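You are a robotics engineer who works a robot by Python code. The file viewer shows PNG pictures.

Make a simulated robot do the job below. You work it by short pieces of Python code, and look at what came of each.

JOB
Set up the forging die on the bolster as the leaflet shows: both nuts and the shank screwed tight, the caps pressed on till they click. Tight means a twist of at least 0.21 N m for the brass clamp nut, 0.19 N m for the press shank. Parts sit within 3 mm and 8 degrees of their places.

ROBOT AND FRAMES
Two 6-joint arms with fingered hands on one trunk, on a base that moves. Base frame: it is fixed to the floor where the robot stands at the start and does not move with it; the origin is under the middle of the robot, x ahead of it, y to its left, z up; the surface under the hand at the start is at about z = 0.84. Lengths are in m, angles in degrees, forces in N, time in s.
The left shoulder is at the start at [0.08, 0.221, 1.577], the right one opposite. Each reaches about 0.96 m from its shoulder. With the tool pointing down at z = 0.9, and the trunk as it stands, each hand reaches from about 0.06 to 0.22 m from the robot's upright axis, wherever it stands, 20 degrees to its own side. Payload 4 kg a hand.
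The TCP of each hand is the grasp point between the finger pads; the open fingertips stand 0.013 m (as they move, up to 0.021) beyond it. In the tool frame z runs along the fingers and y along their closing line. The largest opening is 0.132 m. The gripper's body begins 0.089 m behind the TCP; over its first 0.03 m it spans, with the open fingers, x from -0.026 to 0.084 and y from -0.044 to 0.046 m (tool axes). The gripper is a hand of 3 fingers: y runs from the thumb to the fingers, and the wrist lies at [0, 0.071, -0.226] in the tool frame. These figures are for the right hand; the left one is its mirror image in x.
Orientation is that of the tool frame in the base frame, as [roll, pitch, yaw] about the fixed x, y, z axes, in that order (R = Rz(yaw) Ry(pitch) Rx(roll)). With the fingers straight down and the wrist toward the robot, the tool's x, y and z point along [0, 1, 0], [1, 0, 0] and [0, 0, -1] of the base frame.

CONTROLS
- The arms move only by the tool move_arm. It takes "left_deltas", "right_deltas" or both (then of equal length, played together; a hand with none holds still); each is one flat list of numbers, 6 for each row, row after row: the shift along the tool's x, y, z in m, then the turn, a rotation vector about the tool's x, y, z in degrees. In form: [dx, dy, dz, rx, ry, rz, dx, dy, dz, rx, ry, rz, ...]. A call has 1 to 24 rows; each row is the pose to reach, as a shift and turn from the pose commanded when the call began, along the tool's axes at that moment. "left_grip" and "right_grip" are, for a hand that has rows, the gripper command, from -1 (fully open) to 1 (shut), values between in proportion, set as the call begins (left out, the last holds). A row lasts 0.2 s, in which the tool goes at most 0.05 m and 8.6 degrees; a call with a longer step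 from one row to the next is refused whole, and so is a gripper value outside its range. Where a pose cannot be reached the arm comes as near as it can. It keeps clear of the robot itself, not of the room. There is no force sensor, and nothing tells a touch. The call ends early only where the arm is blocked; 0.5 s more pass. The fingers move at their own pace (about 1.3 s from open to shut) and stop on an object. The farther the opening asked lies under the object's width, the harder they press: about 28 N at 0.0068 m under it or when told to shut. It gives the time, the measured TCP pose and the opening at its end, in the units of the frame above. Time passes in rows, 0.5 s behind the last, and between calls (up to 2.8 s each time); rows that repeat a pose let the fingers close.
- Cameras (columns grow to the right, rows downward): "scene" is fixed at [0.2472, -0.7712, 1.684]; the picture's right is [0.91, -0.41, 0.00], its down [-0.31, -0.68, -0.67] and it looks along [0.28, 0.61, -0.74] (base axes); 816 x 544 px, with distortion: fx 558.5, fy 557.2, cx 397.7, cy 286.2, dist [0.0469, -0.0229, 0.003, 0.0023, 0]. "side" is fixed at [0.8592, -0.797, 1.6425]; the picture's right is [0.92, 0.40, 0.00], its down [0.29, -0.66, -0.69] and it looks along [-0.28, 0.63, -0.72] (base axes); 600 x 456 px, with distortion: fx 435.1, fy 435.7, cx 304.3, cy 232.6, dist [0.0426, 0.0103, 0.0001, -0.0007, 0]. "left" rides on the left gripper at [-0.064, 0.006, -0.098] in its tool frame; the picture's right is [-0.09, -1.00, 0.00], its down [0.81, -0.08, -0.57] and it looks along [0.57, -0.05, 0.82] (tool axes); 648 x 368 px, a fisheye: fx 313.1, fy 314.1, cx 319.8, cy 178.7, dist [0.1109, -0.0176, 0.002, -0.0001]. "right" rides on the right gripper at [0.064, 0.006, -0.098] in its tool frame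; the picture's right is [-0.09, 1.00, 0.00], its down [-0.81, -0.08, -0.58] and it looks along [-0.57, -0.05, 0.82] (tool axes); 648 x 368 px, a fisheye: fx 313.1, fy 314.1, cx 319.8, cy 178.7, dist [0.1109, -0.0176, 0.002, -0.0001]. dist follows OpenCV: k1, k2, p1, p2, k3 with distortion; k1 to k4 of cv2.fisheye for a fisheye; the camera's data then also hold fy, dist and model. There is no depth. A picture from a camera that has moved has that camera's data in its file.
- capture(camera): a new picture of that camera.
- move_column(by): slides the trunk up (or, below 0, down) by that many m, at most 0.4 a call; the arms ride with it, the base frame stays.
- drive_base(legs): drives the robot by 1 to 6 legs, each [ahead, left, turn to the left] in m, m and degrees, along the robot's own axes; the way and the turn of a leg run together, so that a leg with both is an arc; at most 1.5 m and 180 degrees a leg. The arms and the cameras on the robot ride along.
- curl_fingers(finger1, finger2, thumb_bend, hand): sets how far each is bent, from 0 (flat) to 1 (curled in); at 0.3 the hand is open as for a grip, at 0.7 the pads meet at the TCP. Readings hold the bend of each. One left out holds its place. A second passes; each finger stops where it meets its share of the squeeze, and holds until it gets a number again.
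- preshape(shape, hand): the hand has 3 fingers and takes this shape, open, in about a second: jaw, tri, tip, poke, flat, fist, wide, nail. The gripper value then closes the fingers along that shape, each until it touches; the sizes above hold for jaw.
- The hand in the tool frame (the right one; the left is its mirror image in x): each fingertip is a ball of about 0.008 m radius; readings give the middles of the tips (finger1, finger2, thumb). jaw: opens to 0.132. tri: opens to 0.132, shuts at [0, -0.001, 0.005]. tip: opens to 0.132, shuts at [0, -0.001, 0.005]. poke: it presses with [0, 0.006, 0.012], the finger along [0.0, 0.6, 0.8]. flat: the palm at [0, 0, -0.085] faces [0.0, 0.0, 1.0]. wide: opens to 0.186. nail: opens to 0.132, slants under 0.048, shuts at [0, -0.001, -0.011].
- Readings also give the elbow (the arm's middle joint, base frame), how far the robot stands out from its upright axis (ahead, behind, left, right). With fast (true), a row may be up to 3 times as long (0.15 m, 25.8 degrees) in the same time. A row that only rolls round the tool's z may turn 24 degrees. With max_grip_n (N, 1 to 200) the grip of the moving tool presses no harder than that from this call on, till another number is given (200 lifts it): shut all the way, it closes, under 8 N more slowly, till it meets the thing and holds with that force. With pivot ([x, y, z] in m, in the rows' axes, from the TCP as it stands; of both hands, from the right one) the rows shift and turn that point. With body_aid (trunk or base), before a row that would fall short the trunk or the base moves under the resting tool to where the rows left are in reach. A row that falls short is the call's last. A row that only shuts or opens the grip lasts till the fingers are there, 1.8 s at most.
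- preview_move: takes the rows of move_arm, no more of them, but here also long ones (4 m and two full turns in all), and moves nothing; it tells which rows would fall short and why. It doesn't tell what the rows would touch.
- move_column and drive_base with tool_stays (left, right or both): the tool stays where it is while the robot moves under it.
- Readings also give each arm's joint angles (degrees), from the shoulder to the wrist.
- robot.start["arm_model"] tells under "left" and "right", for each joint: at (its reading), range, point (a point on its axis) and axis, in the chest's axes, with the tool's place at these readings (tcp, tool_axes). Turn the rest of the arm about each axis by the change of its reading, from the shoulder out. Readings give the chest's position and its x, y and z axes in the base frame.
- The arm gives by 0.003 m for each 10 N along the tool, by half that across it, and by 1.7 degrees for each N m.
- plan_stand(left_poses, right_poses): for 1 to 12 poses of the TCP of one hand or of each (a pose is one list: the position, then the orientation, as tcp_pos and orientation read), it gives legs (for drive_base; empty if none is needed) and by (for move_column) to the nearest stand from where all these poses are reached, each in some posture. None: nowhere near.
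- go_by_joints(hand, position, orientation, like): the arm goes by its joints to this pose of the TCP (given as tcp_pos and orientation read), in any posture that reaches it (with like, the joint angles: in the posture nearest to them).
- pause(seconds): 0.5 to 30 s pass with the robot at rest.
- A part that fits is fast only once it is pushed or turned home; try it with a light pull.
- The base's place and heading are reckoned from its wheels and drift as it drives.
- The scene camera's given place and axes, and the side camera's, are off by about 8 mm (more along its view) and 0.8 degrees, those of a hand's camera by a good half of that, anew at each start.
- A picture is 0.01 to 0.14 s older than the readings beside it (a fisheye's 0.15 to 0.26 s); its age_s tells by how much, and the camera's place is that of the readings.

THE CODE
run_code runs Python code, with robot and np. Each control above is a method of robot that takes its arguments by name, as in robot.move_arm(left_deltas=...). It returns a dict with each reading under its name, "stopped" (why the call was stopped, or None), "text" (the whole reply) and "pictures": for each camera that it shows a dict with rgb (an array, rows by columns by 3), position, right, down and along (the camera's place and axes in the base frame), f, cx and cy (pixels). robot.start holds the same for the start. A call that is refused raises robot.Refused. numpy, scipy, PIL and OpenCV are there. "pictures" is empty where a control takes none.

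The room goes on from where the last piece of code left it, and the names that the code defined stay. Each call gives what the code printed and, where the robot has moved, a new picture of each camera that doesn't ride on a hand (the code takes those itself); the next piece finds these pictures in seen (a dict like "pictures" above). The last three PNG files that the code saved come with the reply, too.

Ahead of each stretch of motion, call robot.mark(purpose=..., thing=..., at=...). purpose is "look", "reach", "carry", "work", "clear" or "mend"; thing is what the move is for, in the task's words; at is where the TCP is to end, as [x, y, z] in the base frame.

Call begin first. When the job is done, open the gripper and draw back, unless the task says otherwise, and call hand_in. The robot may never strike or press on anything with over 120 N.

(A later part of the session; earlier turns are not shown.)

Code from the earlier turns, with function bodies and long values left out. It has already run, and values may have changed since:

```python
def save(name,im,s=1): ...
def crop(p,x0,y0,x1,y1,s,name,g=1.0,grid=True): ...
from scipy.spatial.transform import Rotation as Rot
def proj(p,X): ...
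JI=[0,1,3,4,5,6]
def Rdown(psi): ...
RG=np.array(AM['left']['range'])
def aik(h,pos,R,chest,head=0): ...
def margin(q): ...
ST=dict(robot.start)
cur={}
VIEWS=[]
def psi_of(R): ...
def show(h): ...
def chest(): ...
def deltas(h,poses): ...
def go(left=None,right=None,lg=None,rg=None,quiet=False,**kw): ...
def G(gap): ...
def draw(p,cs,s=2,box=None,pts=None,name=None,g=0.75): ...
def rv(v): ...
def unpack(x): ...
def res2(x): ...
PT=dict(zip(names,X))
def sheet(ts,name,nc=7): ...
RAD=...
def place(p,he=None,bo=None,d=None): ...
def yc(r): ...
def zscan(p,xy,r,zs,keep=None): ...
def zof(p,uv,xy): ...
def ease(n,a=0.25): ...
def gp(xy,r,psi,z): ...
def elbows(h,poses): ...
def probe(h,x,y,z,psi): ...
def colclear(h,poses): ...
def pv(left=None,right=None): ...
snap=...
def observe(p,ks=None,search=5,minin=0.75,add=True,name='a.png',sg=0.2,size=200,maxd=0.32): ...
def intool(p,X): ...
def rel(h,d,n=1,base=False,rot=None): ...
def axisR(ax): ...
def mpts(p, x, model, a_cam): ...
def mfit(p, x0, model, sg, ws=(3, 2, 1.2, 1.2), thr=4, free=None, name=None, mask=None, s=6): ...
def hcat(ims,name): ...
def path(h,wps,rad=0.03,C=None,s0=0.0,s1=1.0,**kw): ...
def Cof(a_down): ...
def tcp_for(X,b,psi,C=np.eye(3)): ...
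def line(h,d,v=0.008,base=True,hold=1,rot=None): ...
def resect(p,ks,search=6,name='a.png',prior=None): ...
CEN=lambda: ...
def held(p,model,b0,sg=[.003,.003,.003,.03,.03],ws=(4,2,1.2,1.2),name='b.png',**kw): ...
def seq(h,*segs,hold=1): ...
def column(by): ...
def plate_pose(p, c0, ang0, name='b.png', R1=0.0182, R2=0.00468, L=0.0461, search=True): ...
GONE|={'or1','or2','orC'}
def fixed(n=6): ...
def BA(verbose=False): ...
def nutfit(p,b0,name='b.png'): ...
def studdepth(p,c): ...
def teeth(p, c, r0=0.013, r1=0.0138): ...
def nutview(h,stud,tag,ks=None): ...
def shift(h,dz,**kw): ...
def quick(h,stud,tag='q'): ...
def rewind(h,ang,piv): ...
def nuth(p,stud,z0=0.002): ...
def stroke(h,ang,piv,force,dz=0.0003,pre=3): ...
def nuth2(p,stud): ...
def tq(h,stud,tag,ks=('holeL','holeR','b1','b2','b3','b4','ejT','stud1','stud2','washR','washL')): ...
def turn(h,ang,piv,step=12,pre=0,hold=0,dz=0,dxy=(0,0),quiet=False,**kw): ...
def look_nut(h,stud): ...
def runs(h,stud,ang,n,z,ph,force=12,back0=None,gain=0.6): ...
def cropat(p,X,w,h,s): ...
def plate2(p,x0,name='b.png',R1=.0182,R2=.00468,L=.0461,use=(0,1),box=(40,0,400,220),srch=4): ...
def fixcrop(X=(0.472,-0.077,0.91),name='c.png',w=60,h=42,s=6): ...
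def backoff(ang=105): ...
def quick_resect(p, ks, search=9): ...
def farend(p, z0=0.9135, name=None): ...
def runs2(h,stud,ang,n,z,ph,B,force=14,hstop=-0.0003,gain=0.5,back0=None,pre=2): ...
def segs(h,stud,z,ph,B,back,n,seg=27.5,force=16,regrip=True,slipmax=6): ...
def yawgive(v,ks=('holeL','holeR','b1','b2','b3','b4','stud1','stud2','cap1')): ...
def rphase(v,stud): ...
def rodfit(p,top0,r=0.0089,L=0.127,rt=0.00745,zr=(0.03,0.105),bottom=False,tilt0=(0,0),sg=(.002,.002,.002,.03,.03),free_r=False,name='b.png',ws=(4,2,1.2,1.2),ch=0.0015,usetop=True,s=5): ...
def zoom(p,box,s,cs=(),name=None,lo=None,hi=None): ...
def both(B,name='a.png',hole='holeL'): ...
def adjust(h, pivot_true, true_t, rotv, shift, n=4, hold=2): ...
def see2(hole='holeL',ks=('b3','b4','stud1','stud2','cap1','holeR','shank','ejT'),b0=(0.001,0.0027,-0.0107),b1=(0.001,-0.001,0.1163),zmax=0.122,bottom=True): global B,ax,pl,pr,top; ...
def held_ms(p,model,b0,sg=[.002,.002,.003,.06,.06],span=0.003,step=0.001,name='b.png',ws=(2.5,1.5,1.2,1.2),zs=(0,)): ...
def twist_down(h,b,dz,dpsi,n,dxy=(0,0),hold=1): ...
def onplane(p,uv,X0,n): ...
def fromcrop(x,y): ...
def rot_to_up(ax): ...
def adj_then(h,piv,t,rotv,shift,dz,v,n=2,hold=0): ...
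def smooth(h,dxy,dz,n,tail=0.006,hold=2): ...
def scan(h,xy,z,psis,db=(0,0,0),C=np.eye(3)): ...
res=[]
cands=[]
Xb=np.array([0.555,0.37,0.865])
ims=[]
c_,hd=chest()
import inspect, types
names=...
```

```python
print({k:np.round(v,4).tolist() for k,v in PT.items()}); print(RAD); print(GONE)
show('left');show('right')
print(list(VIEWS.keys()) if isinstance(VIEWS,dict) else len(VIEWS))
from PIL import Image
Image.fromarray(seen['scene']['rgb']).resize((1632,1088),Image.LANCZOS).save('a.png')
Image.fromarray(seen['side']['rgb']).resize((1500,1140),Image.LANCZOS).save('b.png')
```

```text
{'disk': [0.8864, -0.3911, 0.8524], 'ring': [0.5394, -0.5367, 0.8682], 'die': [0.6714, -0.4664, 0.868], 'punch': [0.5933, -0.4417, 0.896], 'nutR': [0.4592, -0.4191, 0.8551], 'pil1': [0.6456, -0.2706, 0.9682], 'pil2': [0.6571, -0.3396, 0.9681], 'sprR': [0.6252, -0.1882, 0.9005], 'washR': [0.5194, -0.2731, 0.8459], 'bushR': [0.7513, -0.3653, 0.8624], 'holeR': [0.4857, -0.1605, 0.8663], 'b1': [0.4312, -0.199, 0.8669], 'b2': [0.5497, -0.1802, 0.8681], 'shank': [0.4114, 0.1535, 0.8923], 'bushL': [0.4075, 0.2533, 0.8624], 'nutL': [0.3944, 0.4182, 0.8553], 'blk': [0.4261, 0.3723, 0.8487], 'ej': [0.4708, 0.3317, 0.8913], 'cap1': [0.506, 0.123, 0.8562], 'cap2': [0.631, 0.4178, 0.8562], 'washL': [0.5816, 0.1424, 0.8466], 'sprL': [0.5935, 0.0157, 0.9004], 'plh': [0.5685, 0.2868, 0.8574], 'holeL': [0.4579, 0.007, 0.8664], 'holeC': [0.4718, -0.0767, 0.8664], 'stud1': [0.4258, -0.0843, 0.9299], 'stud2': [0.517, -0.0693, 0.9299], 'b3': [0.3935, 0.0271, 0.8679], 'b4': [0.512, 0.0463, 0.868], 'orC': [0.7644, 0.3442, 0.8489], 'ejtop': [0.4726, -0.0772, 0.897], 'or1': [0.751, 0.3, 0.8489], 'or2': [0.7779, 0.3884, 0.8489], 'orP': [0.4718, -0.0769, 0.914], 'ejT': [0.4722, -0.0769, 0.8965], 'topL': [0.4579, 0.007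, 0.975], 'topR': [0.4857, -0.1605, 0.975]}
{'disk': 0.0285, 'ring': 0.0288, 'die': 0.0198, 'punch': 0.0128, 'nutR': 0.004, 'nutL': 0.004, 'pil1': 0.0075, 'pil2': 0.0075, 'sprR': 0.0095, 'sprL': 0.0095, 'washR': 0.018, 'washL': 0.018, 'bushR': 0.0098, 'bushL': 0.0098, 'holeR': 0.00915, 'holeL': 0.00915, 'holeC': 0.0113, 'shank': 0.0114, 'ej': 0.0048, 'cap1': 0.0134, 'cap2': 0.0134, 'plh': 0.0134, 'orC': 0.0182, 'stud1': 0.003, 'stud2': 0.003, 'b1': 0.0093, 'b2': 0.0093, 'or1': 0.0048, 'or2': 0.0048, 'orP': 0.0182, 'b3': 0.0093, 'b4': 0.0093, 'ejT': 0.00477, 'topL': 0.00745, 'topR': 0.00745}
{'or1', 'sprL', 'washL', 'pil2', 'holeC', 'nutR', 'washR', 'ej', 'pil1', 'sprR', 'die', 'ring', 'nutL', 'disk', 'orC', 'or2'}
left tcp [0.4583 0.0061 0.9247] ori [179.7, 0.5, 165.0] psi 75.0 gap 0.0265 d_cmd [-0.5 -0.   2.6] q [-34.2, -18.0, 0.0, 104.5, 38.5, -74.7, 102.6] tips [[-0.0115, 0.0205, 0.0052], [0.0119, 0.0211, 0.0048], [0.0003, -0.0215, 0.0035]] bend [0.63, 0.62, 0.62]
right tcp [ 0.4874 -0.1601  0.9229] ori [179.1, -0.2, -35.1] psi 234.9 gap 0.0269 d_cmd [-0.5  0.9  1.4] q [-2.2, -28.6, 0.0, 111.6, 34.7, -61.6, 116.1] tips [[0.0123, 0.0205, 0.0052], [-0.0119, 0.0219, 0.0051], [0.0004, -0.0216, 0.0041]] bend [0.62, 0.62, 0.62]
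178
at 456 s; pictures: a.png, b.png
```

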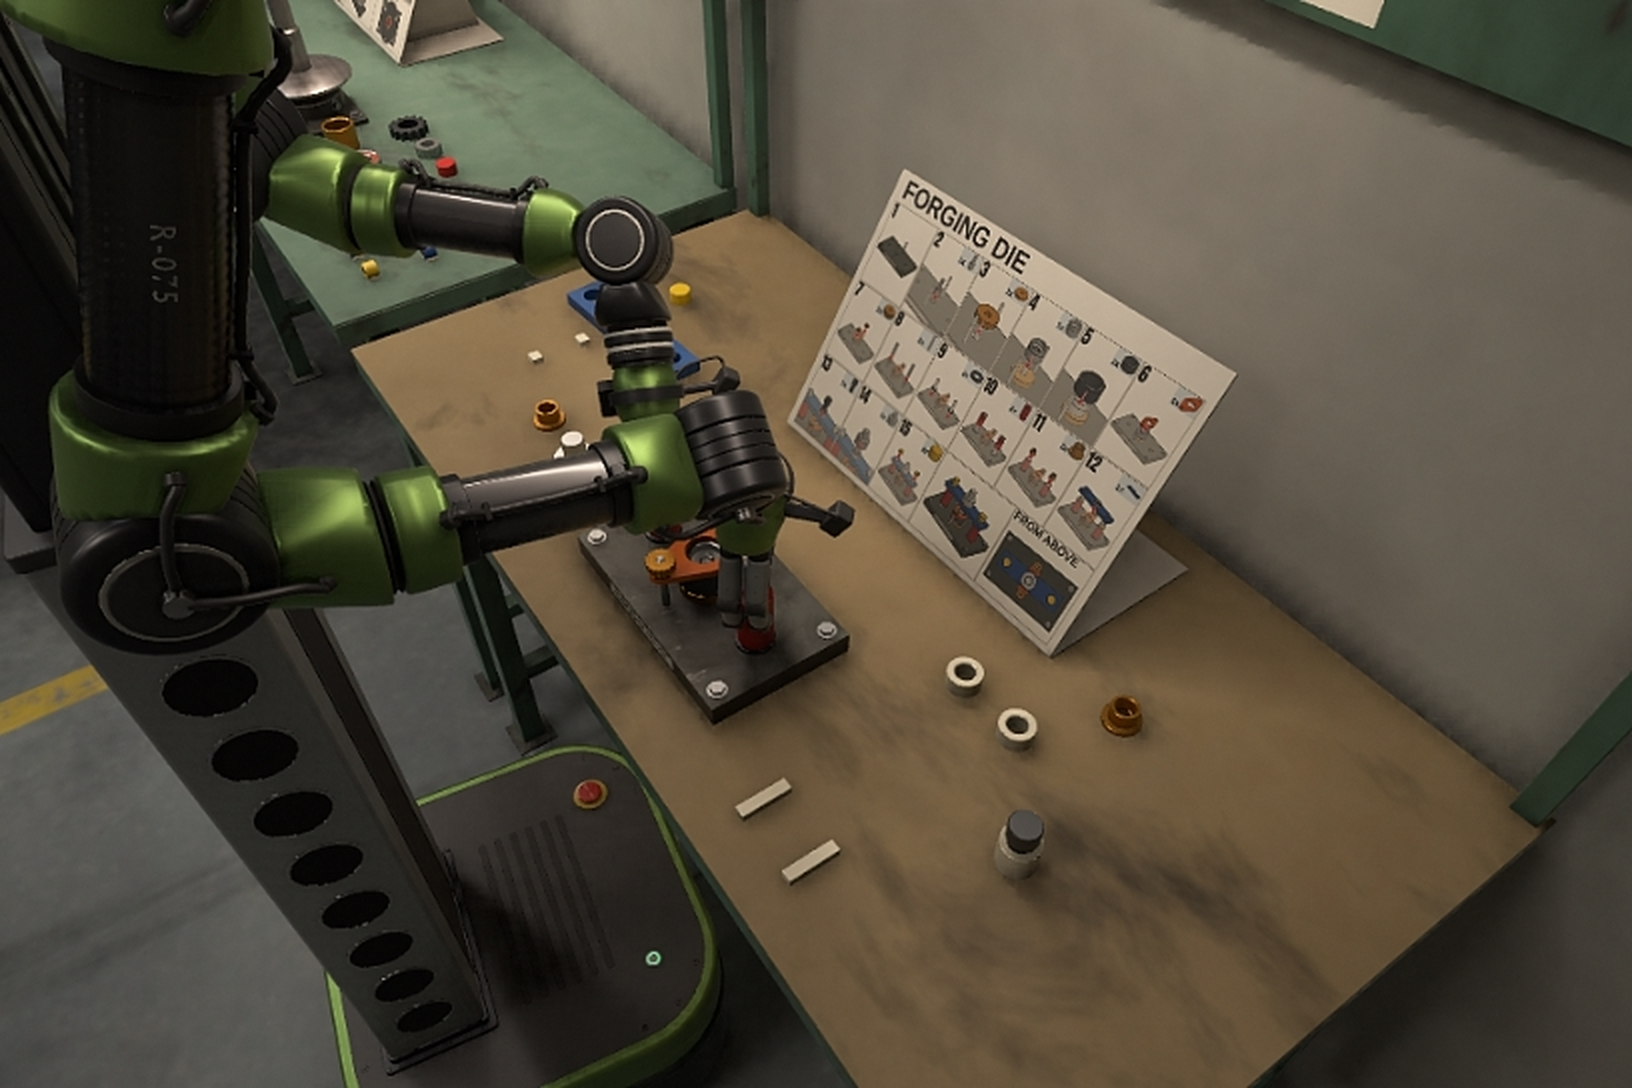

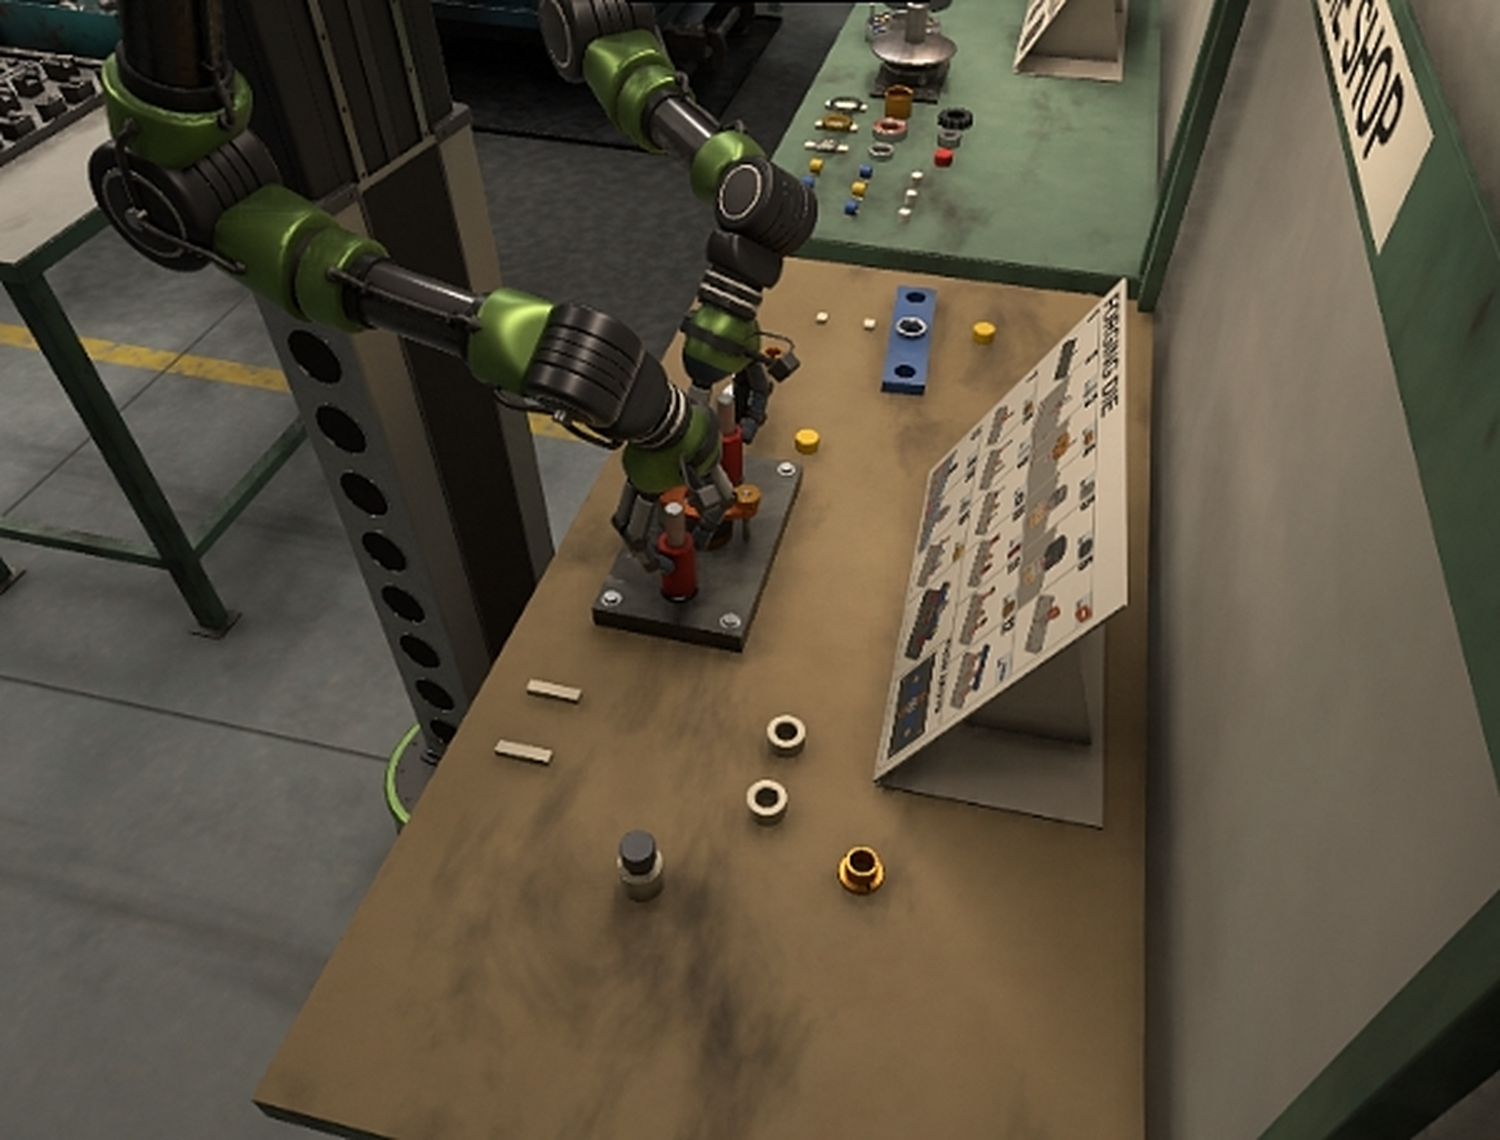

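```python
print(RG, JI, chest(), ST['trunk travel left (down, up)'])
def sc2(h,xy,z,psis,db):
    c_,hd=chest(); out=[]; X=np.array([*xy,z])-np.array(db)
    for a in psis:
        q=aik(h,X,Rdown(a),c_,hd); m=margin(q)
        if q is None: out.append('%d:--'%a); continue
        try: cc=colclear(h,[(X,Rdown(a))])[0]
        except Exception: cc=-1
        j=np.argmin(np.minimum(q[JI]-RG[JI,0],RG[JI,1]-q[JI]))
        out.append('%d:%.0f(j%d)/%.0f'%(a,m,JI[j]+1,cc*1000))
    return ' '.join(out)
for db in [(0,0,0),(-0.06,0,0),(-0.1,0,0),(-0.14,0,0),(-0.18,0,0),(-0.1,0.05,0),(-0.14,0.05,0)]:
    print(db)
    print('  place',sc2('left',CEN()[:2],0.992,[9.35,189.35],db),' | ',sc2('left',CEN()[:2],0.95,[9.35,189.35],db))
    print('  pick ',sc2('left',(0.555,0.37),0.858,[10,190],db))
    print('  bushL',sc2('left',PT['bushL'][:2],0.861,[60,80,100,120,140],db))
    print('  holeL',sc2('left',PT['holeL'][:2],1.0,[60,80,100,120,140],db))
    print('  bushR',sc2('right',PT['bushR'][:2],0.861,[190,210,230,250],db))
    print('  cap2 ',sc2('left',PT['cap2'][:2],0.858,[100,120,140,160],db))
```

```text
[[-107.  107.]
 [ -66.  124.]
 [   0.    0.]
 [   2.  147.]
 [-164.  164.]
 [-115.  115.]
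 [-172.  172.]] [0, 1, 3, 4, 5, 6] (array([0.1798, 0.0002, 1.577 ]), 0.2) [-0.829, 0.011]
(0, 0, 0)
  place 9:-4(j6)/184 189:28(j6)/171  |  9:2(j6)/184 189:34(j6)/170
  pick  10:1(j6)/252 190:24(j7)/120
  bushL 60:7(j6)/74 80:14(j6)/57 100:23(j6)/37 120:35(j6)/18 140:32(j2)/7
  holeL 60:19(j6)/165 80:30(j4)/171 100:27(j4)/183 120:13(j7)/197 140:2(j7)/209
  bushR 190:40(j7)/306 210:49(j4)/327 230:41(j4)/358 250:27(j4)/400
  cap2  100:23(j6)/310 120:33(j6)/282 140:45(j6)/255 160:58(j6)/230
(-0.06, 0, 0)
  place 9:-6(j6)/213 189:33(j6)/168  |  9:0(j6)/214 189:39(j6)/168
  pick  10:5(j6)/315 190:16(j7)/170
  bushL 60:8(j6)/120 80:16(j6)/104 100:26(j6)/84 120:39(j6)/66 140:39(j2)/56
  holeL 60:15(j6)/168 80:28(j6)/163 100:33(j4)/162 120:21(j7)/168 140:-6(j7)/175
  bushR 190:31(j4)/384 210:16(j4)/426 230:-- 250:--
  cap2  100:31(j6)/378 120:39(j6)/342 140:50(j6)/311 160:59(j4)/285
(-0.1, 0, 0)
  place 9:-6(j6)/239 189:36(j6)/175  |  9:0(j6)/242 189:42(j6)/175
  pick  10:10(j6)/365 190:12(j7)/205
  bushL 60:8(j6)/153 80:17(j6)/136 100:28(j6)/116 120:41(j6)/96 140:44(j2)/83
  holeL 60:13(j6)/184 80:26(j6)/172 100:38(j4)/165 120:25(j7)/163 140:-1(j7)/166
  bushR 190:-- 210:-- 230:-- 250:--
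  cap2  100:-- 120:29(j4)/396 140:41(j4)/355 160:49(j4)/326
(-0.14, 0, 0)
  place 9:-5(j6)/269 189:39(j6)/188  |  9:2(j6)/273 189:45(j6)/189
  pick  10:-- 190:9(j7)/242
  bushL 60:9(j6)/187 80:18(j6)/169 100:29(j6)/148 120:42(j6)/128 140:50(j2)/111
  holeL 60:12(j6)/207 80:25(j6)/192 100:37(j6)/179 120:28(j7)/171 140:3(j7)/168
  bushR 190:-- 210:-- 230:-- 250:--
  cap2  100:-- 120:-- 140:17(j4)/425 160:34(j4)/376
(-0.18, 0, 0)
  place 9:-3(j6)/302 189:42(j6)/207  |  9:4(j6)/311 189:48(j6)/209
  pick  10:-- 190:6(j7)/283
  bushL 60:10(j6)/224 80:19(j6)/205 100:30(j6)/183 120:43(j6)/160 140:55(j2)/142
  holeL 60:12(j6)/236 80:24(j6)/218 100:36(j6)/201 120:31(j7)/189 140:7(j7)/182
  bushR 190:-- 210:-- 230:-- 250:--
  cap2  100:-- 120:-- 140:-- 160:--
(-0.1, 0.05, 0)
  place 9:-1(j6)/254 189:35(j6)/182  |  9:5(j6)/258 189:41(j6)/183
  pick  10:7(j6)/341 190:-0(j7)/188
  bushL 60:13(j6)/146 80:22(j6)/129 100:35(j6)/113 120:45(j2)/102 140:42(j2)/100
  holeL 60:18(j6)/192 80:30(j6)/180 100:40(j7)/172 120:17(j7)/169 140:-7(j7)/170
  bushR 190:-- 210:-- 230:-- 250:--
  cap2  100:28(j4)/396 120:41(j4)/355 140:50(j4)/322 160:54(j7)/298
(-0.14, 0.05, 0)
  place 9:-0(j6)/284 189:38(j6)/200  |  9:7(j6)/292 189:44(j6)/201
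  pick  10:17(j4)/415 190:-3(j7)/225
  bushL 60:13(j6)/177 80:23(j6)/159 100:35(j6)/141 120:49(j6)/125 140:48(j2)/116
  holeL 60:17(j6)/215 80:29(j6)/200 100:41(j6)/187 120:21(j7)/179 140:-4(j7)/175
  bushR 190:-- 210:-- 230:-- 250:--
  cap2  100:-- 120:-- 140:35(j4)/373 160:43(j4)/343
at 456 s; pictures: none, as the robot has not moved
```

```python
def prv(L,Rr=None,db=(0,0,0)):
    db=np.array(db,float); a={}
    for h,W in (('left',L),('right',Rr)):
        if W is None: continue
        ps=[(np.array(w[:3])-(db if len(w)<5 else 0),Rdown(w[3])) for w in W]
        n=max(len(L),len(Rr or [])); ps+=[ps[-1]]*(n-len(ps))
        a[h+'_deltas']=deltas(h,ps)
        c_,hd=chest()
        if h=='left' and VERB:
            for p,R in ps: print('   ',np.round(p,3),round(psi_of(R)),np.round(aik(h,p,R,c_,hd),0) if aik(h,p,R,c_,hd) is not None else None)
    t=robot.preview_move(**a)['text']; print(db,t[:600]); 
cx,cy=CEN()[:2]
Rr=[(0.4879,-0.161,1.0,235,0),(0.59,-0.44,0.98,215)]
L=[(0.4588,0.0061,1.0,75,0),(0.53,0.2,0.97,60),(0.555,0.37,0.9,40),(0.555,0.37,0.858,10),(0.555,0.37,0.89,10),(0.555,0.36,0.90,-20),(0.55,0.33,0.92,-60),(0.54,0.27,0.97,-100),(0.52,0.18,1.01,-135),(0.49,0.05,1.02,-160),(cx,cy,1.01,-170.65),(cx,cy,0.95,-170.65)]
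for db in [(0,0,0),(-0.06,0,0),(-0.08,0,0),(-0.1,0,0)]:
    VERB=db[0]==-0.08
    prv(L,Rr,db)
```

```text
[0. 0. 0.] left hand would fall short: row 2, 3, 4, 5, 6, 7, 8, 9, 10, 11, 12 (row 2: joint 5 at its end (1 is at the shoulder); short by 0.018 m and 1.0 degrees; another posture of the arm reaches the last pose; with body_aid the robot looks for a place from which the rows are in reach)
left fingertips at the last pose, as now bent (base frame): [[0.449, -0.068, 0.946], [0.452, -0.092, 0.946], [0.493, -0.073, 0.947]]
right fingertips at the last pose, as now bent (base frame): [[0.581, -0.461, 0.976], [0.566, -0.442, 0.976], [0.608, -0.427, 0.977]]
[-0.06  0.    0.  ] left hand would fall short: row 2, 3, 4, 5, 6, 7, 8, 9, 10, 11, 12 (row 2: joint 5 at its end (1 is at the shoulder); short by 0.019 m and 1.0 degrees; another posture of the arm reaches the last pose; with body_aid the robot looks for a place from which the rows are in reach)
left fingertips at the last pose, as now bent (base frame): [[0.509, -0.068, 0.946], [0.512, -0.092, 0.946], [0.553, -0.073, 0.947]]
right fingertips at the last pose, as now bent (base frame): [[0.641, -0.461, 0.976], [0.626, -0.442, 0.976], [0.668, -0.427, 0.977]]
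    [0.459 0.006 1.   ] 75 [-33. -17.   0. 117.  38. -86. 110.]
    [0.61 0.2  0.97] 60 [   6.    2.    0.   93.   36. -116.   64.]
    [0.635 0.37  0.9  ] 40 [  24.   18.    0.   61.   11. -117.   18.]
    [0.635 0.37  0.858] 10 [  19.   22.    0.   47.   -7. -108.   -9.]
    [0.635 0.37  0.89 ] 10 [  19.   19.    0.   57.   -7. -116.  -10.]
    [0.635 0.36  0.9  ] 340 [  14.   15.    0.   65.  -23. -113.  -37.]
    [0.63 0.33 0.92] 300 [   6.    6.    0.   80.  -37. -101.  -69.]
    [0.62 0.27 0.97] 260 [ -3.  -4.   0. 100. -40. -90. -99.]
    [0.6  0.18 1.01] 225 [ -17.  -11.    0.  113.  -35.  -82. -119.]
    [0.57 0.05 1.02] 200 [ -38.   -9.    0.  113.  -33.  -81. -124.]
    [ 0.552 -0.077  1.01 ] 189 [ -54.    1.    0.  101.  -35.  -82. -119.]
    [ 0.552 -0.077  0.95 ] 189 [ -54.    1.    0.   91.  -36.  -74. -113.]
[-0.08  0.    0.  ] left hand would fall short: row 2, 3, 4, 5, 6, 7, 8, 9, 10, 11, 12 (row 2: joint 5 at its end (1 is at the shoulder); short by 0.013 m and 1.0 degrees; another posture of the arm reaches the last pose; with body_aid the robot looks for a place from which the rows are in reach)
left fingertips at the last pose, as now bent (base frame): [[0.529, -0.068, 0.946], [0.532, -0.092, 0.946], [0.573, -0.073, 0.947]]
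right fingertips at the last pose, as now bent (base frame): [[0.661, -0.461, 0.976], [0.646, -0.442, 0.976], [0.688, -0.427, 0.977]]
[-0.1  0.   0. ] left hand would fall short: row 2, 3, 4, 5, 6, 7, 8, 9, 10, 11, 12 (row 2: joint 5 at its end (1 is at the shoulder); short by 0.011 m and 1.0 degrees; another posture of the arm reaches the last pose; with body_aid the robot looks for a place from which the rows are in reach)
left fingertips at the last pose, as now bent (base frame): [[0.549, -0.068, 0.946], [0.552, -0.092, 0.946], [0.593, -0.073, 0.947]]
right fingertips at the last pose, as now bent (base frame): [[0.681, -0.461, 0.976], [0.666, -0.442, 0.976], [0.708, -0.427, 0.977]]
at 456 s; pictures: scene, side
```

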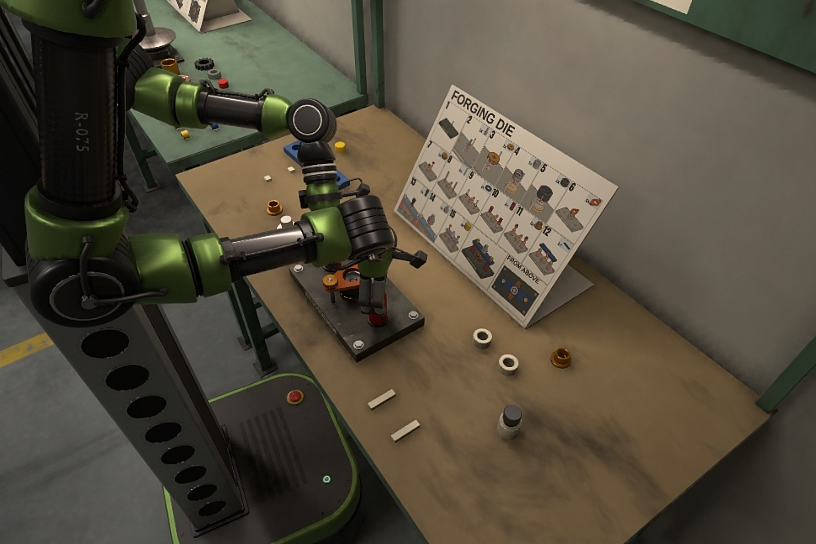

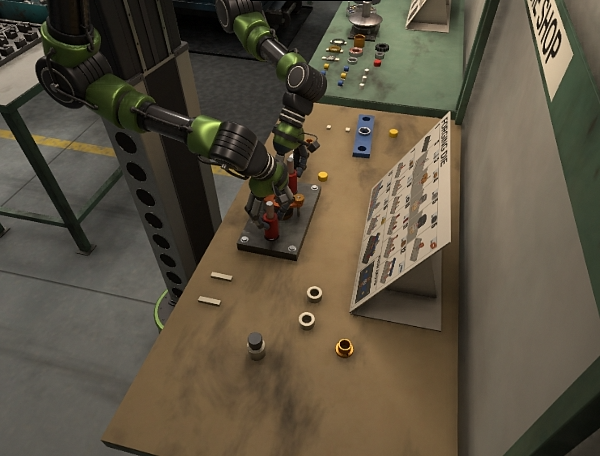

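```python
def leanfix(h,p,R,lim=110,db=(0,0,0)):
    c_,hd=chest(); p=np.array(p)-db
    for it in range(12):
        q=aik(h,p,R,c_,hd)
        if q is None or abs(q[5])<=lim+0.05: break
        g=np.array([(abs(aik(h,p,rv(e*0.01)@R,c_,hd)[5])-abs(q[5]))/0.01 for e in np.eye(3)[:2]])
        w=-g/(g@g)*(abs(q[5])-lim); R=rv([w[0],w[1],0])@R
    return R
db=(-0.065,0,0)
for nm,h,xy,z,ps in [('bushL','left',PT['bushL'],0.861,range(40,150,15)),('holeL','left',PT['holeL'],1.0,range(40,150,15)),('bushR','right',PT['bushR'],0.861,range(160,230,10)),('holeR','right',PT['holeR'],1.0,range(180,300,15)),
  ('punch','right',PT['punch'],0.89,range(170,280,15)),('cenR','right',CEN(),1.0,range(180,360,15)),('cenL','left',CEN(),0.98,range(0,360,15)),('shankL','left',PT['shank'],0.865,range(0,360,15)),('shankR','right',PT['shank'],0.865,range(180,360,15)),
  ('cap1L','left',PT['cap1'],0.856,range(0,360,20)),('cap1R','right',PT['cap1'],0.856,range(180,360,15)),('cap2L','left',PT['cap2'],0.856,range(0,360,20)),('holeL','left',PT['holeL'],0.99,range(0,360,20))]:
    print(nm,sc2(h,xy[:2],z,ps,db))
def prv2(L,Rr,db):
    db=np.array(db,float); a={}
    for h,W in (('left',L),('right',Rr)):
        ps=[]
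        for w in W:
            p=np.array(w[:3])-(db if len(w)<5 else 0); ps.append((p,leanfix(h,p,Rdown(w[3]))))
        n=max(len(L),len(Rr)); ps+=[ps[-1]]*(n-len(ps)); a[h+'_deltas']=deltas(h,ps)
        if h=='left': print([round(np.degrees(np.arccos(-R[2,2])),1) for p,R in ps])
    print(db,robot.preview_move(**a)['text'][:500])
prv2(L,Rr,db)
```

```text
bushL 40:2(j6)/136 55:6(j6)/128 70:11(j6)/116 85:18(j6)/103 100:26(j6)/88 115:36(j6)/74 130:41(j2)/63 145:39(j2)/59
holeL 40:3(j6)/179 55:12(j6)/172 70:21(j6)/166 85:31(j6)/162 100:34(j4)/162 115:28(j7)/165 130:9(j7)/170 145:-3(j7)/175
bushR 160:6(j7)/377 170:3(j7)/378 180:26(j7)/383 190:28(j4)/394 200:22(j4)/411 210:-- 220:--
holeR 180:9(j7)/146 195:-3(j7)/137 210:19(j7)/128 225:28(j4)/123 240:30(j4)/123 255:26(j6)/129 270:16(j6)/139 285:7(j6)/151
punch 170:23(j7)/232 185:44(j7)/242 200:54(j6)/257 215:44(j6)/275 230:35(j6)/295 245:27(j6)/316 260:20(j6)/337 275:15(j6)/356
cenR 180:29(j4)/174 195:10(j7)/170 210:-4(j7)/163 225:18(j7)/156 240:29(j4)/150 255:31(j4)/147 270:27(j6)/149 285:17(j6)/155 300:7(j6)/163 315:-2(j6)/172 330:-9(j6)/180 345:-16(j6)/186
cenL 0:-8(j6)/219 15:-1(j6)/213 30:6(j6)/205 45:15(j6)/196 60:24(j6)/187 75:34(j6)/180 90:43(j6)/174 105:30(j7)/171 120:11(j7)/170 135:-6(j7)/170 150:15(j7)/170 165:33(j7)/170 180:41(j6)/169 195:32(j6)/169 210:22(j6)/171 225:13(j6)/175 240:5(j6)/182 255:-3(j6)/190 270:-9(j6)/200 285:-14(j6)/209 300:-17(j6)/216 315:-18(j6)/221 330:-17(j6)/224 345:-13(j6)/223
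shankL 0:-2(j6)/158 15:1(j6)/154 30:5(j6)/148 45:11(j6)/140 60:18(j6)/132 75:26(j6)/123 90:36(j6)/117 105:43(j2)/116 120:40(j2)/120 135:38(j2)/130 150:24(j7)/145 165:-3(j7)/161 180:31(j7)/175 195:39(j2)/183 210:41(j2)/184 225:43(j2)/181 240:33(j6)/175 255:24(j6)/170 270:16(j6)/165 285:9(j6)/162 300:4(j6)/161 315:0(j6)/161 330:-2(j6)/161 345:-3(j6)/160
shankR 180:39(j1)/161 195:41(j1)/161 210:42(j7)/163 225:19(j7)/165 240:-7(j7)/167 255:21(j7)/169 270:43(j7)/173 285:55(j1)/178 300:49(j6)/185 315:39(j6)/195 330:31(j6)/206 345:24(j6)/217
cap1L 0:2(j6)/225 20:6(j6)/220 40:12(j6)/209 60:21(j6)/194 80:32(j6)/176 100:45(j6)/160 120:55(j2)/149 140:36(j7)/146 160:-2(j7)/149 180:26(j7)/155 200:54(j2)/160 220:49(j6)/165 240:36(j6)/171 260:24(j6)/180 280:14(j6)/193 300:7(j6)/206 320:2(j6)/217 340:1(j6)/224
cap1R 180:53(j1)/189 195:47(j7)/186 210:25(j7)/185 225:-3(j7)/187 240:16(j7)/191 255:41(j7)/198 270:60(j7)/208 285:54(j6)/221 300:45(j6)/236 315:37(j6)/253 330:30(j6)/271 345:26(j6)/289
cap2L 0:-- 20:-- 40:-- 60:-- 80:-- 100:31(j4)/388 120:40(j6)/349 140:51(j4)/317 160:57(j4)/291 180:36(j7)/272 200:-0(j7)/264 220:23(j7)/266 240:52(j7)/278 260:54(j4)/299 280:44(j6)/328 300:35(j6)/363 320:20(j4)/410 340:--
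holeL 0:-15(j6)/194 20:-7(j6)/188 40:4(j6)/179 60:16(j6)/170 80:29(j6)/163 100:35(j4)/162 120:22(j7)/167 140:-6(j7)/174 160:18(j7)/178 180:35(j4)/178 200:31(j6)/174 220:18(j6)/171 240:6(j6)/171 260:-5(j6)/174 280:-14(j6)/181 300:-20(j6)/189 320:-23(j6)/194 340:-21(j6)/196
[np.float64(0.0), np.float64(9.7), np.float64(17.5), np.float64(0.0), np.float64(16.0), np.float64(6.2), np.float64(0.0), np.float64(0.0), np.float64(0.0), np.float64(0.0), np.float64(0.0), np.float64(0.0)]
[-0.065  0.     0.   ] left hand would fall short: row 9 (row 9: joint 5 at its end (1 is at the shoulder); short by 0.089 m and 285.0 degrees; another posture of the arm reaches the last pose; with body_aid the robot looks for a place from which the rows are in reach)
left fingertips at the last pose, as now bent (base frame): [[0.514, -0.068, 0.946], [0.517, -0.092, 0.946], [0.558, -0.073, 0.947]]
right fingertips at the last pose, as now bent (base frame): [[0.646, -0.461, 0.976], [0.631, -0.442, 0.976], [0.673, -0
at 456 s; pictures: scene, side
```

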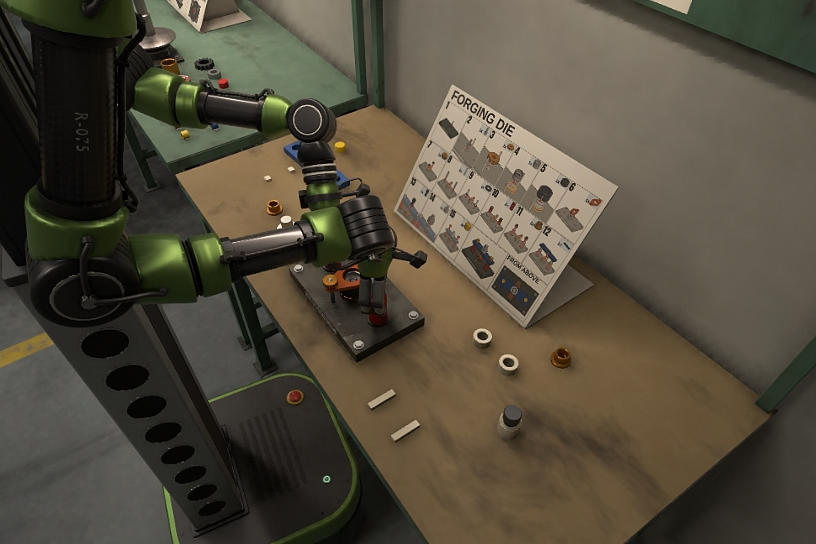

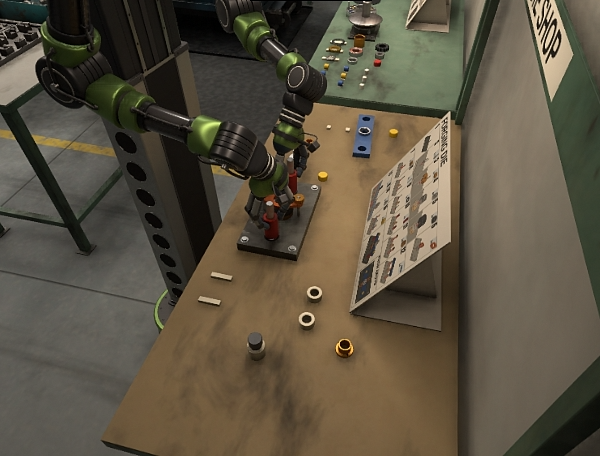

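```python
L=[cur['left']]*2+line('left',[0,0,0.078],v=0.022,hold=0)
Rr=[cur['right']]*2+line('right',[0,0,0.078],v=0.022,hold=0)
if pv(L,Rr):
    robot.mark(purpose='clear',thing='the two springs',at=[0.4588,0.0061,1.0])
    go(L,Rr,lg=G(0.046),rg=G(0.046))
    pL=snap('left','sprL done'); pR=snap('right','sprR done')
    quick_resect(pL,['topL','b3','b4','stud1','stud2','ejT','cap1']); quick_resect(pR,['topR','b1','b2','stud1','stud2','ejT'])
    a=draw(pL,[([*PT['holeL'][:2],0.932],0.014),(PT['topL'],0.00745)],s=2); b=draw(pR,[([*PT['holeR'][:2],0.932],0.014),(PT['topR'],0.00745)],s=2)
    save('a.png',np.vstack([a,b]))
    fixcrop(w=90,h=70,s=4)
```

```text
left rows 7 min margin 29.4 at 6 step 0.021 0.0 jump 4
   column 0.169 elbow z 1.207
right rows 7 min margin 22.3 at 6 step 0.021 0.0 jump 4
   column 0.119 elbow z 1.227
every row is in reach
left tcp [0.4583 0.0053 1.0001] ori [179.7, 0.5, 165.0] psi 75.0 gap 0.0456 d_cmd [-0.5 -0.8 -0. ] q [-34.4, -18.8, 0.0, 118.0, 37.0, -84.7, 110.6] tips [[-0.0116, 0.0309, 0.0042], [0.012, 0.0309, 0.0045], [-0.0002, -0.0318, 0.0045]] bend [0.56, 0.56, 0.56]
right tcp [ 0.4882 -0.1596  1.0004] ori [179.2, -0.2, -35.1] psi 234.9 gap 0.0459 d_cmd [0.3 1.4 0.9] q [-2.2, -30.3, 0.0, 125.5, 31.8, -71.8, 123.4] tips [[0.0117, 0.0307, 0.0051], [-0.0124, 0.0306, 0.0054], [0.0003, -0.0319, 0.0031]] bend [0.56, 0.56, 0.56]
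view 178 ['topL', 'b3', 'ejT', 'cap1'] res px 0.21 d [ 0.4   0.44 -1.84  0.32 -0.01 -0.04] true-cmd [-0.33  0.34 -1.87]
view 179 ['topR', 'stud1', 'stud2'] res px 0.49 d [ 0.11  0.02 -4.12 -0.25  0.01  0.12] true-cmd [ 0.16  0.91 -2.95]
at 459 s; pictures: scene, side, a.png, c.png
```

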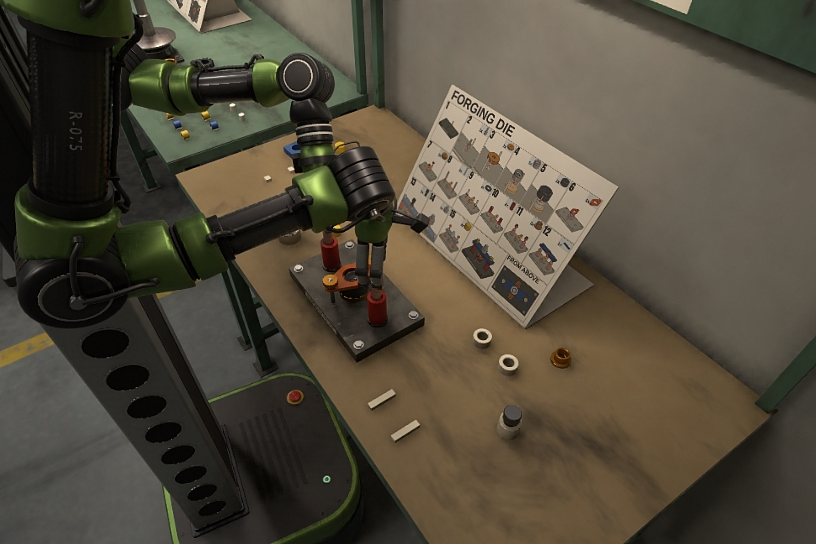

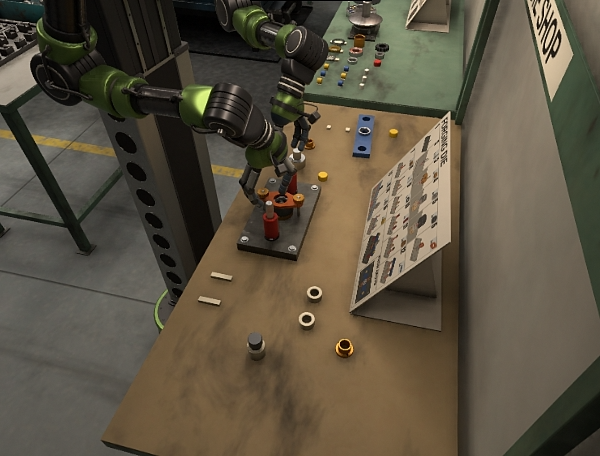

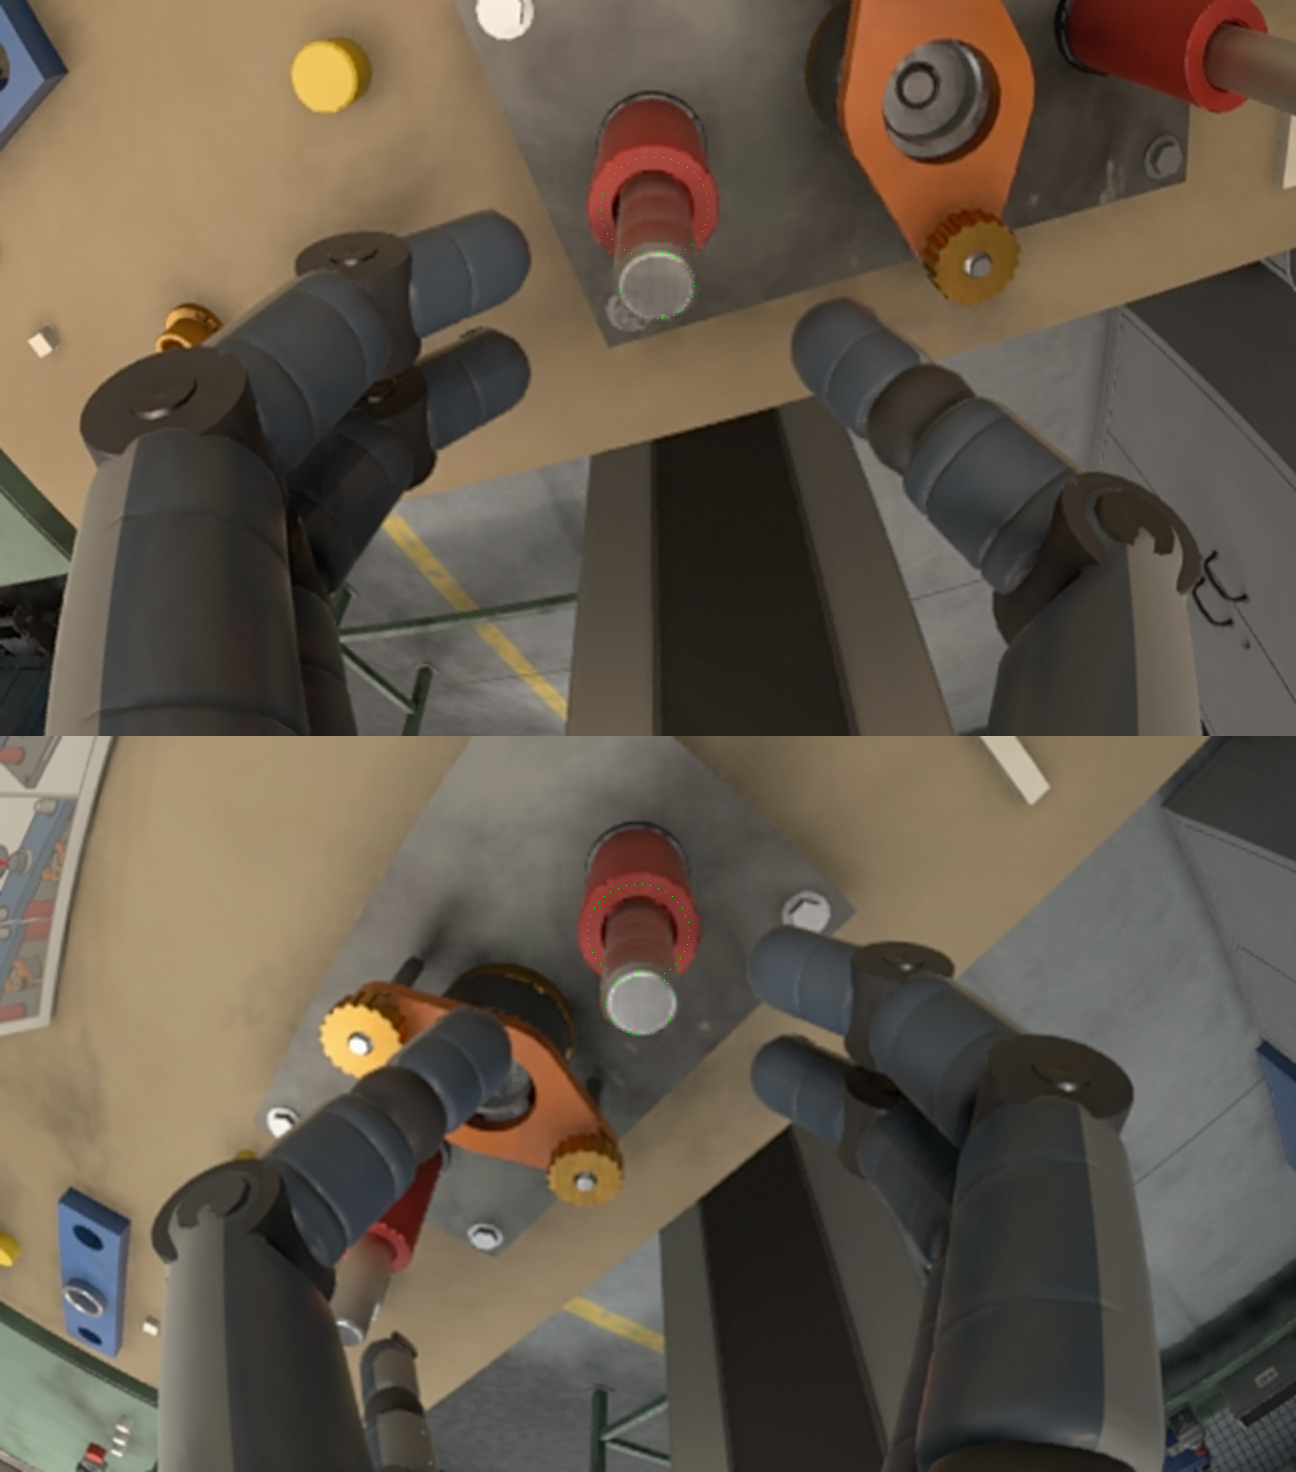

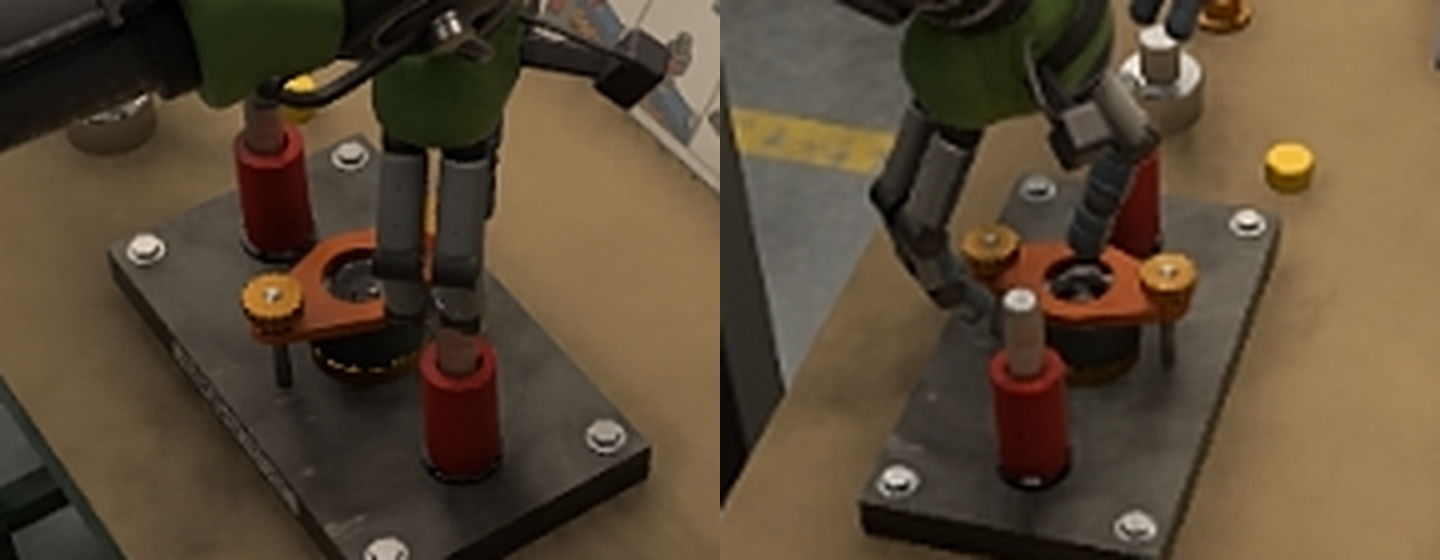

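```python
def deltas(h,poses):
    p0,R0=cur[h]; out=[]; last=np.zeros(3)
    for p,R in poses:
        w=Rot.from_matrix(R0.T@R).as_rotvec(degrees=True); n=np.linalg.norm(w)
        if n>90:
            w2=w*(n-360)/n
            if np.linalg.norm(w2-last)<np.linalg.norm(w-last): w=w2
        last=w; out+=list(R0.T@(p-p0))+list(w)
    return [float(x) for x in out]
gR=gp(PT['bushR'],0.013,215,0.895)
Rr=path('right',[(0.62,-0.29,0.995,225),(gR[0],gR[1],0.925,215),gR],rad=[0.06,0.03]); Rr+=[Rr[-1]]*2
gL=gp(PT['bushL']+[0.10,0,0],0.013,85,0.91)
L=path('left',[(0.50,0.12,1.0,80),gL],rad=0.06,n=len(Rr)-2)
if pv(L,Rr):
    robot.mark(purpose='reach',thing='the brass bushes',at=[float(v) for v in gR[:3]])
    go(L,Rr)
    pR=snap('right','bushR hover'); pL=snap('left','to bushL')
    c=PT['bushR']
    a=draw(pR,[(c,0.0098),(c,0.013),([*c[:2],0.846],0.018)],s=2); b=draw(pL,[(PT['bushL'],0.0098),(PT['shank'],0.0114)],s=2)
    save('a.png',np.vstack([a,b]))
```

```text
left rows 11 min margin 12.6 at 10 step 0.030 1.3 jump 7
   column 0.112 elbow z 1.205
right rows 13 min margin 23.7 at 0 step 0.041 2.5 jump 11
   column 0.101 elbow z 1.201
every row is in reach
left tcp [0.5068 0.2515 0.9094] ori [-180.0, -0.1, 174.8] psi 84.8 gap 0.0456 d_cmd [-0.6 -0.4 -0.6] q [22.3, -15.7, 0.0, 100.4, 35.9, -103.1, 65.1] tips [[-0.0116, 0.0309, 0.0042], [0.012, 0.0309, 0.0045], [-0.0002, -0.0318, 0.0045]] bend [0.56, 0.56, 0.56]
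right tcp [ 0.754  -0.364   0.8955] ori [-179.9, 0.1, -54.6] psi 215.4 gap 0.0459 d_cmd [1.6 0.5 0.5] q [22.7, 16.6, 0.0, 61.9, 38.7, -60.9, 107.9] tips [[0.0117, 0.0307, 0.0051], [-0.0124, 0.0306, 0.0054], [0.0003, -0.0319, 0.0031]] bend [0.56, 0.56, 0.56]
at 462 s; pictures: scene, side, a.png
```

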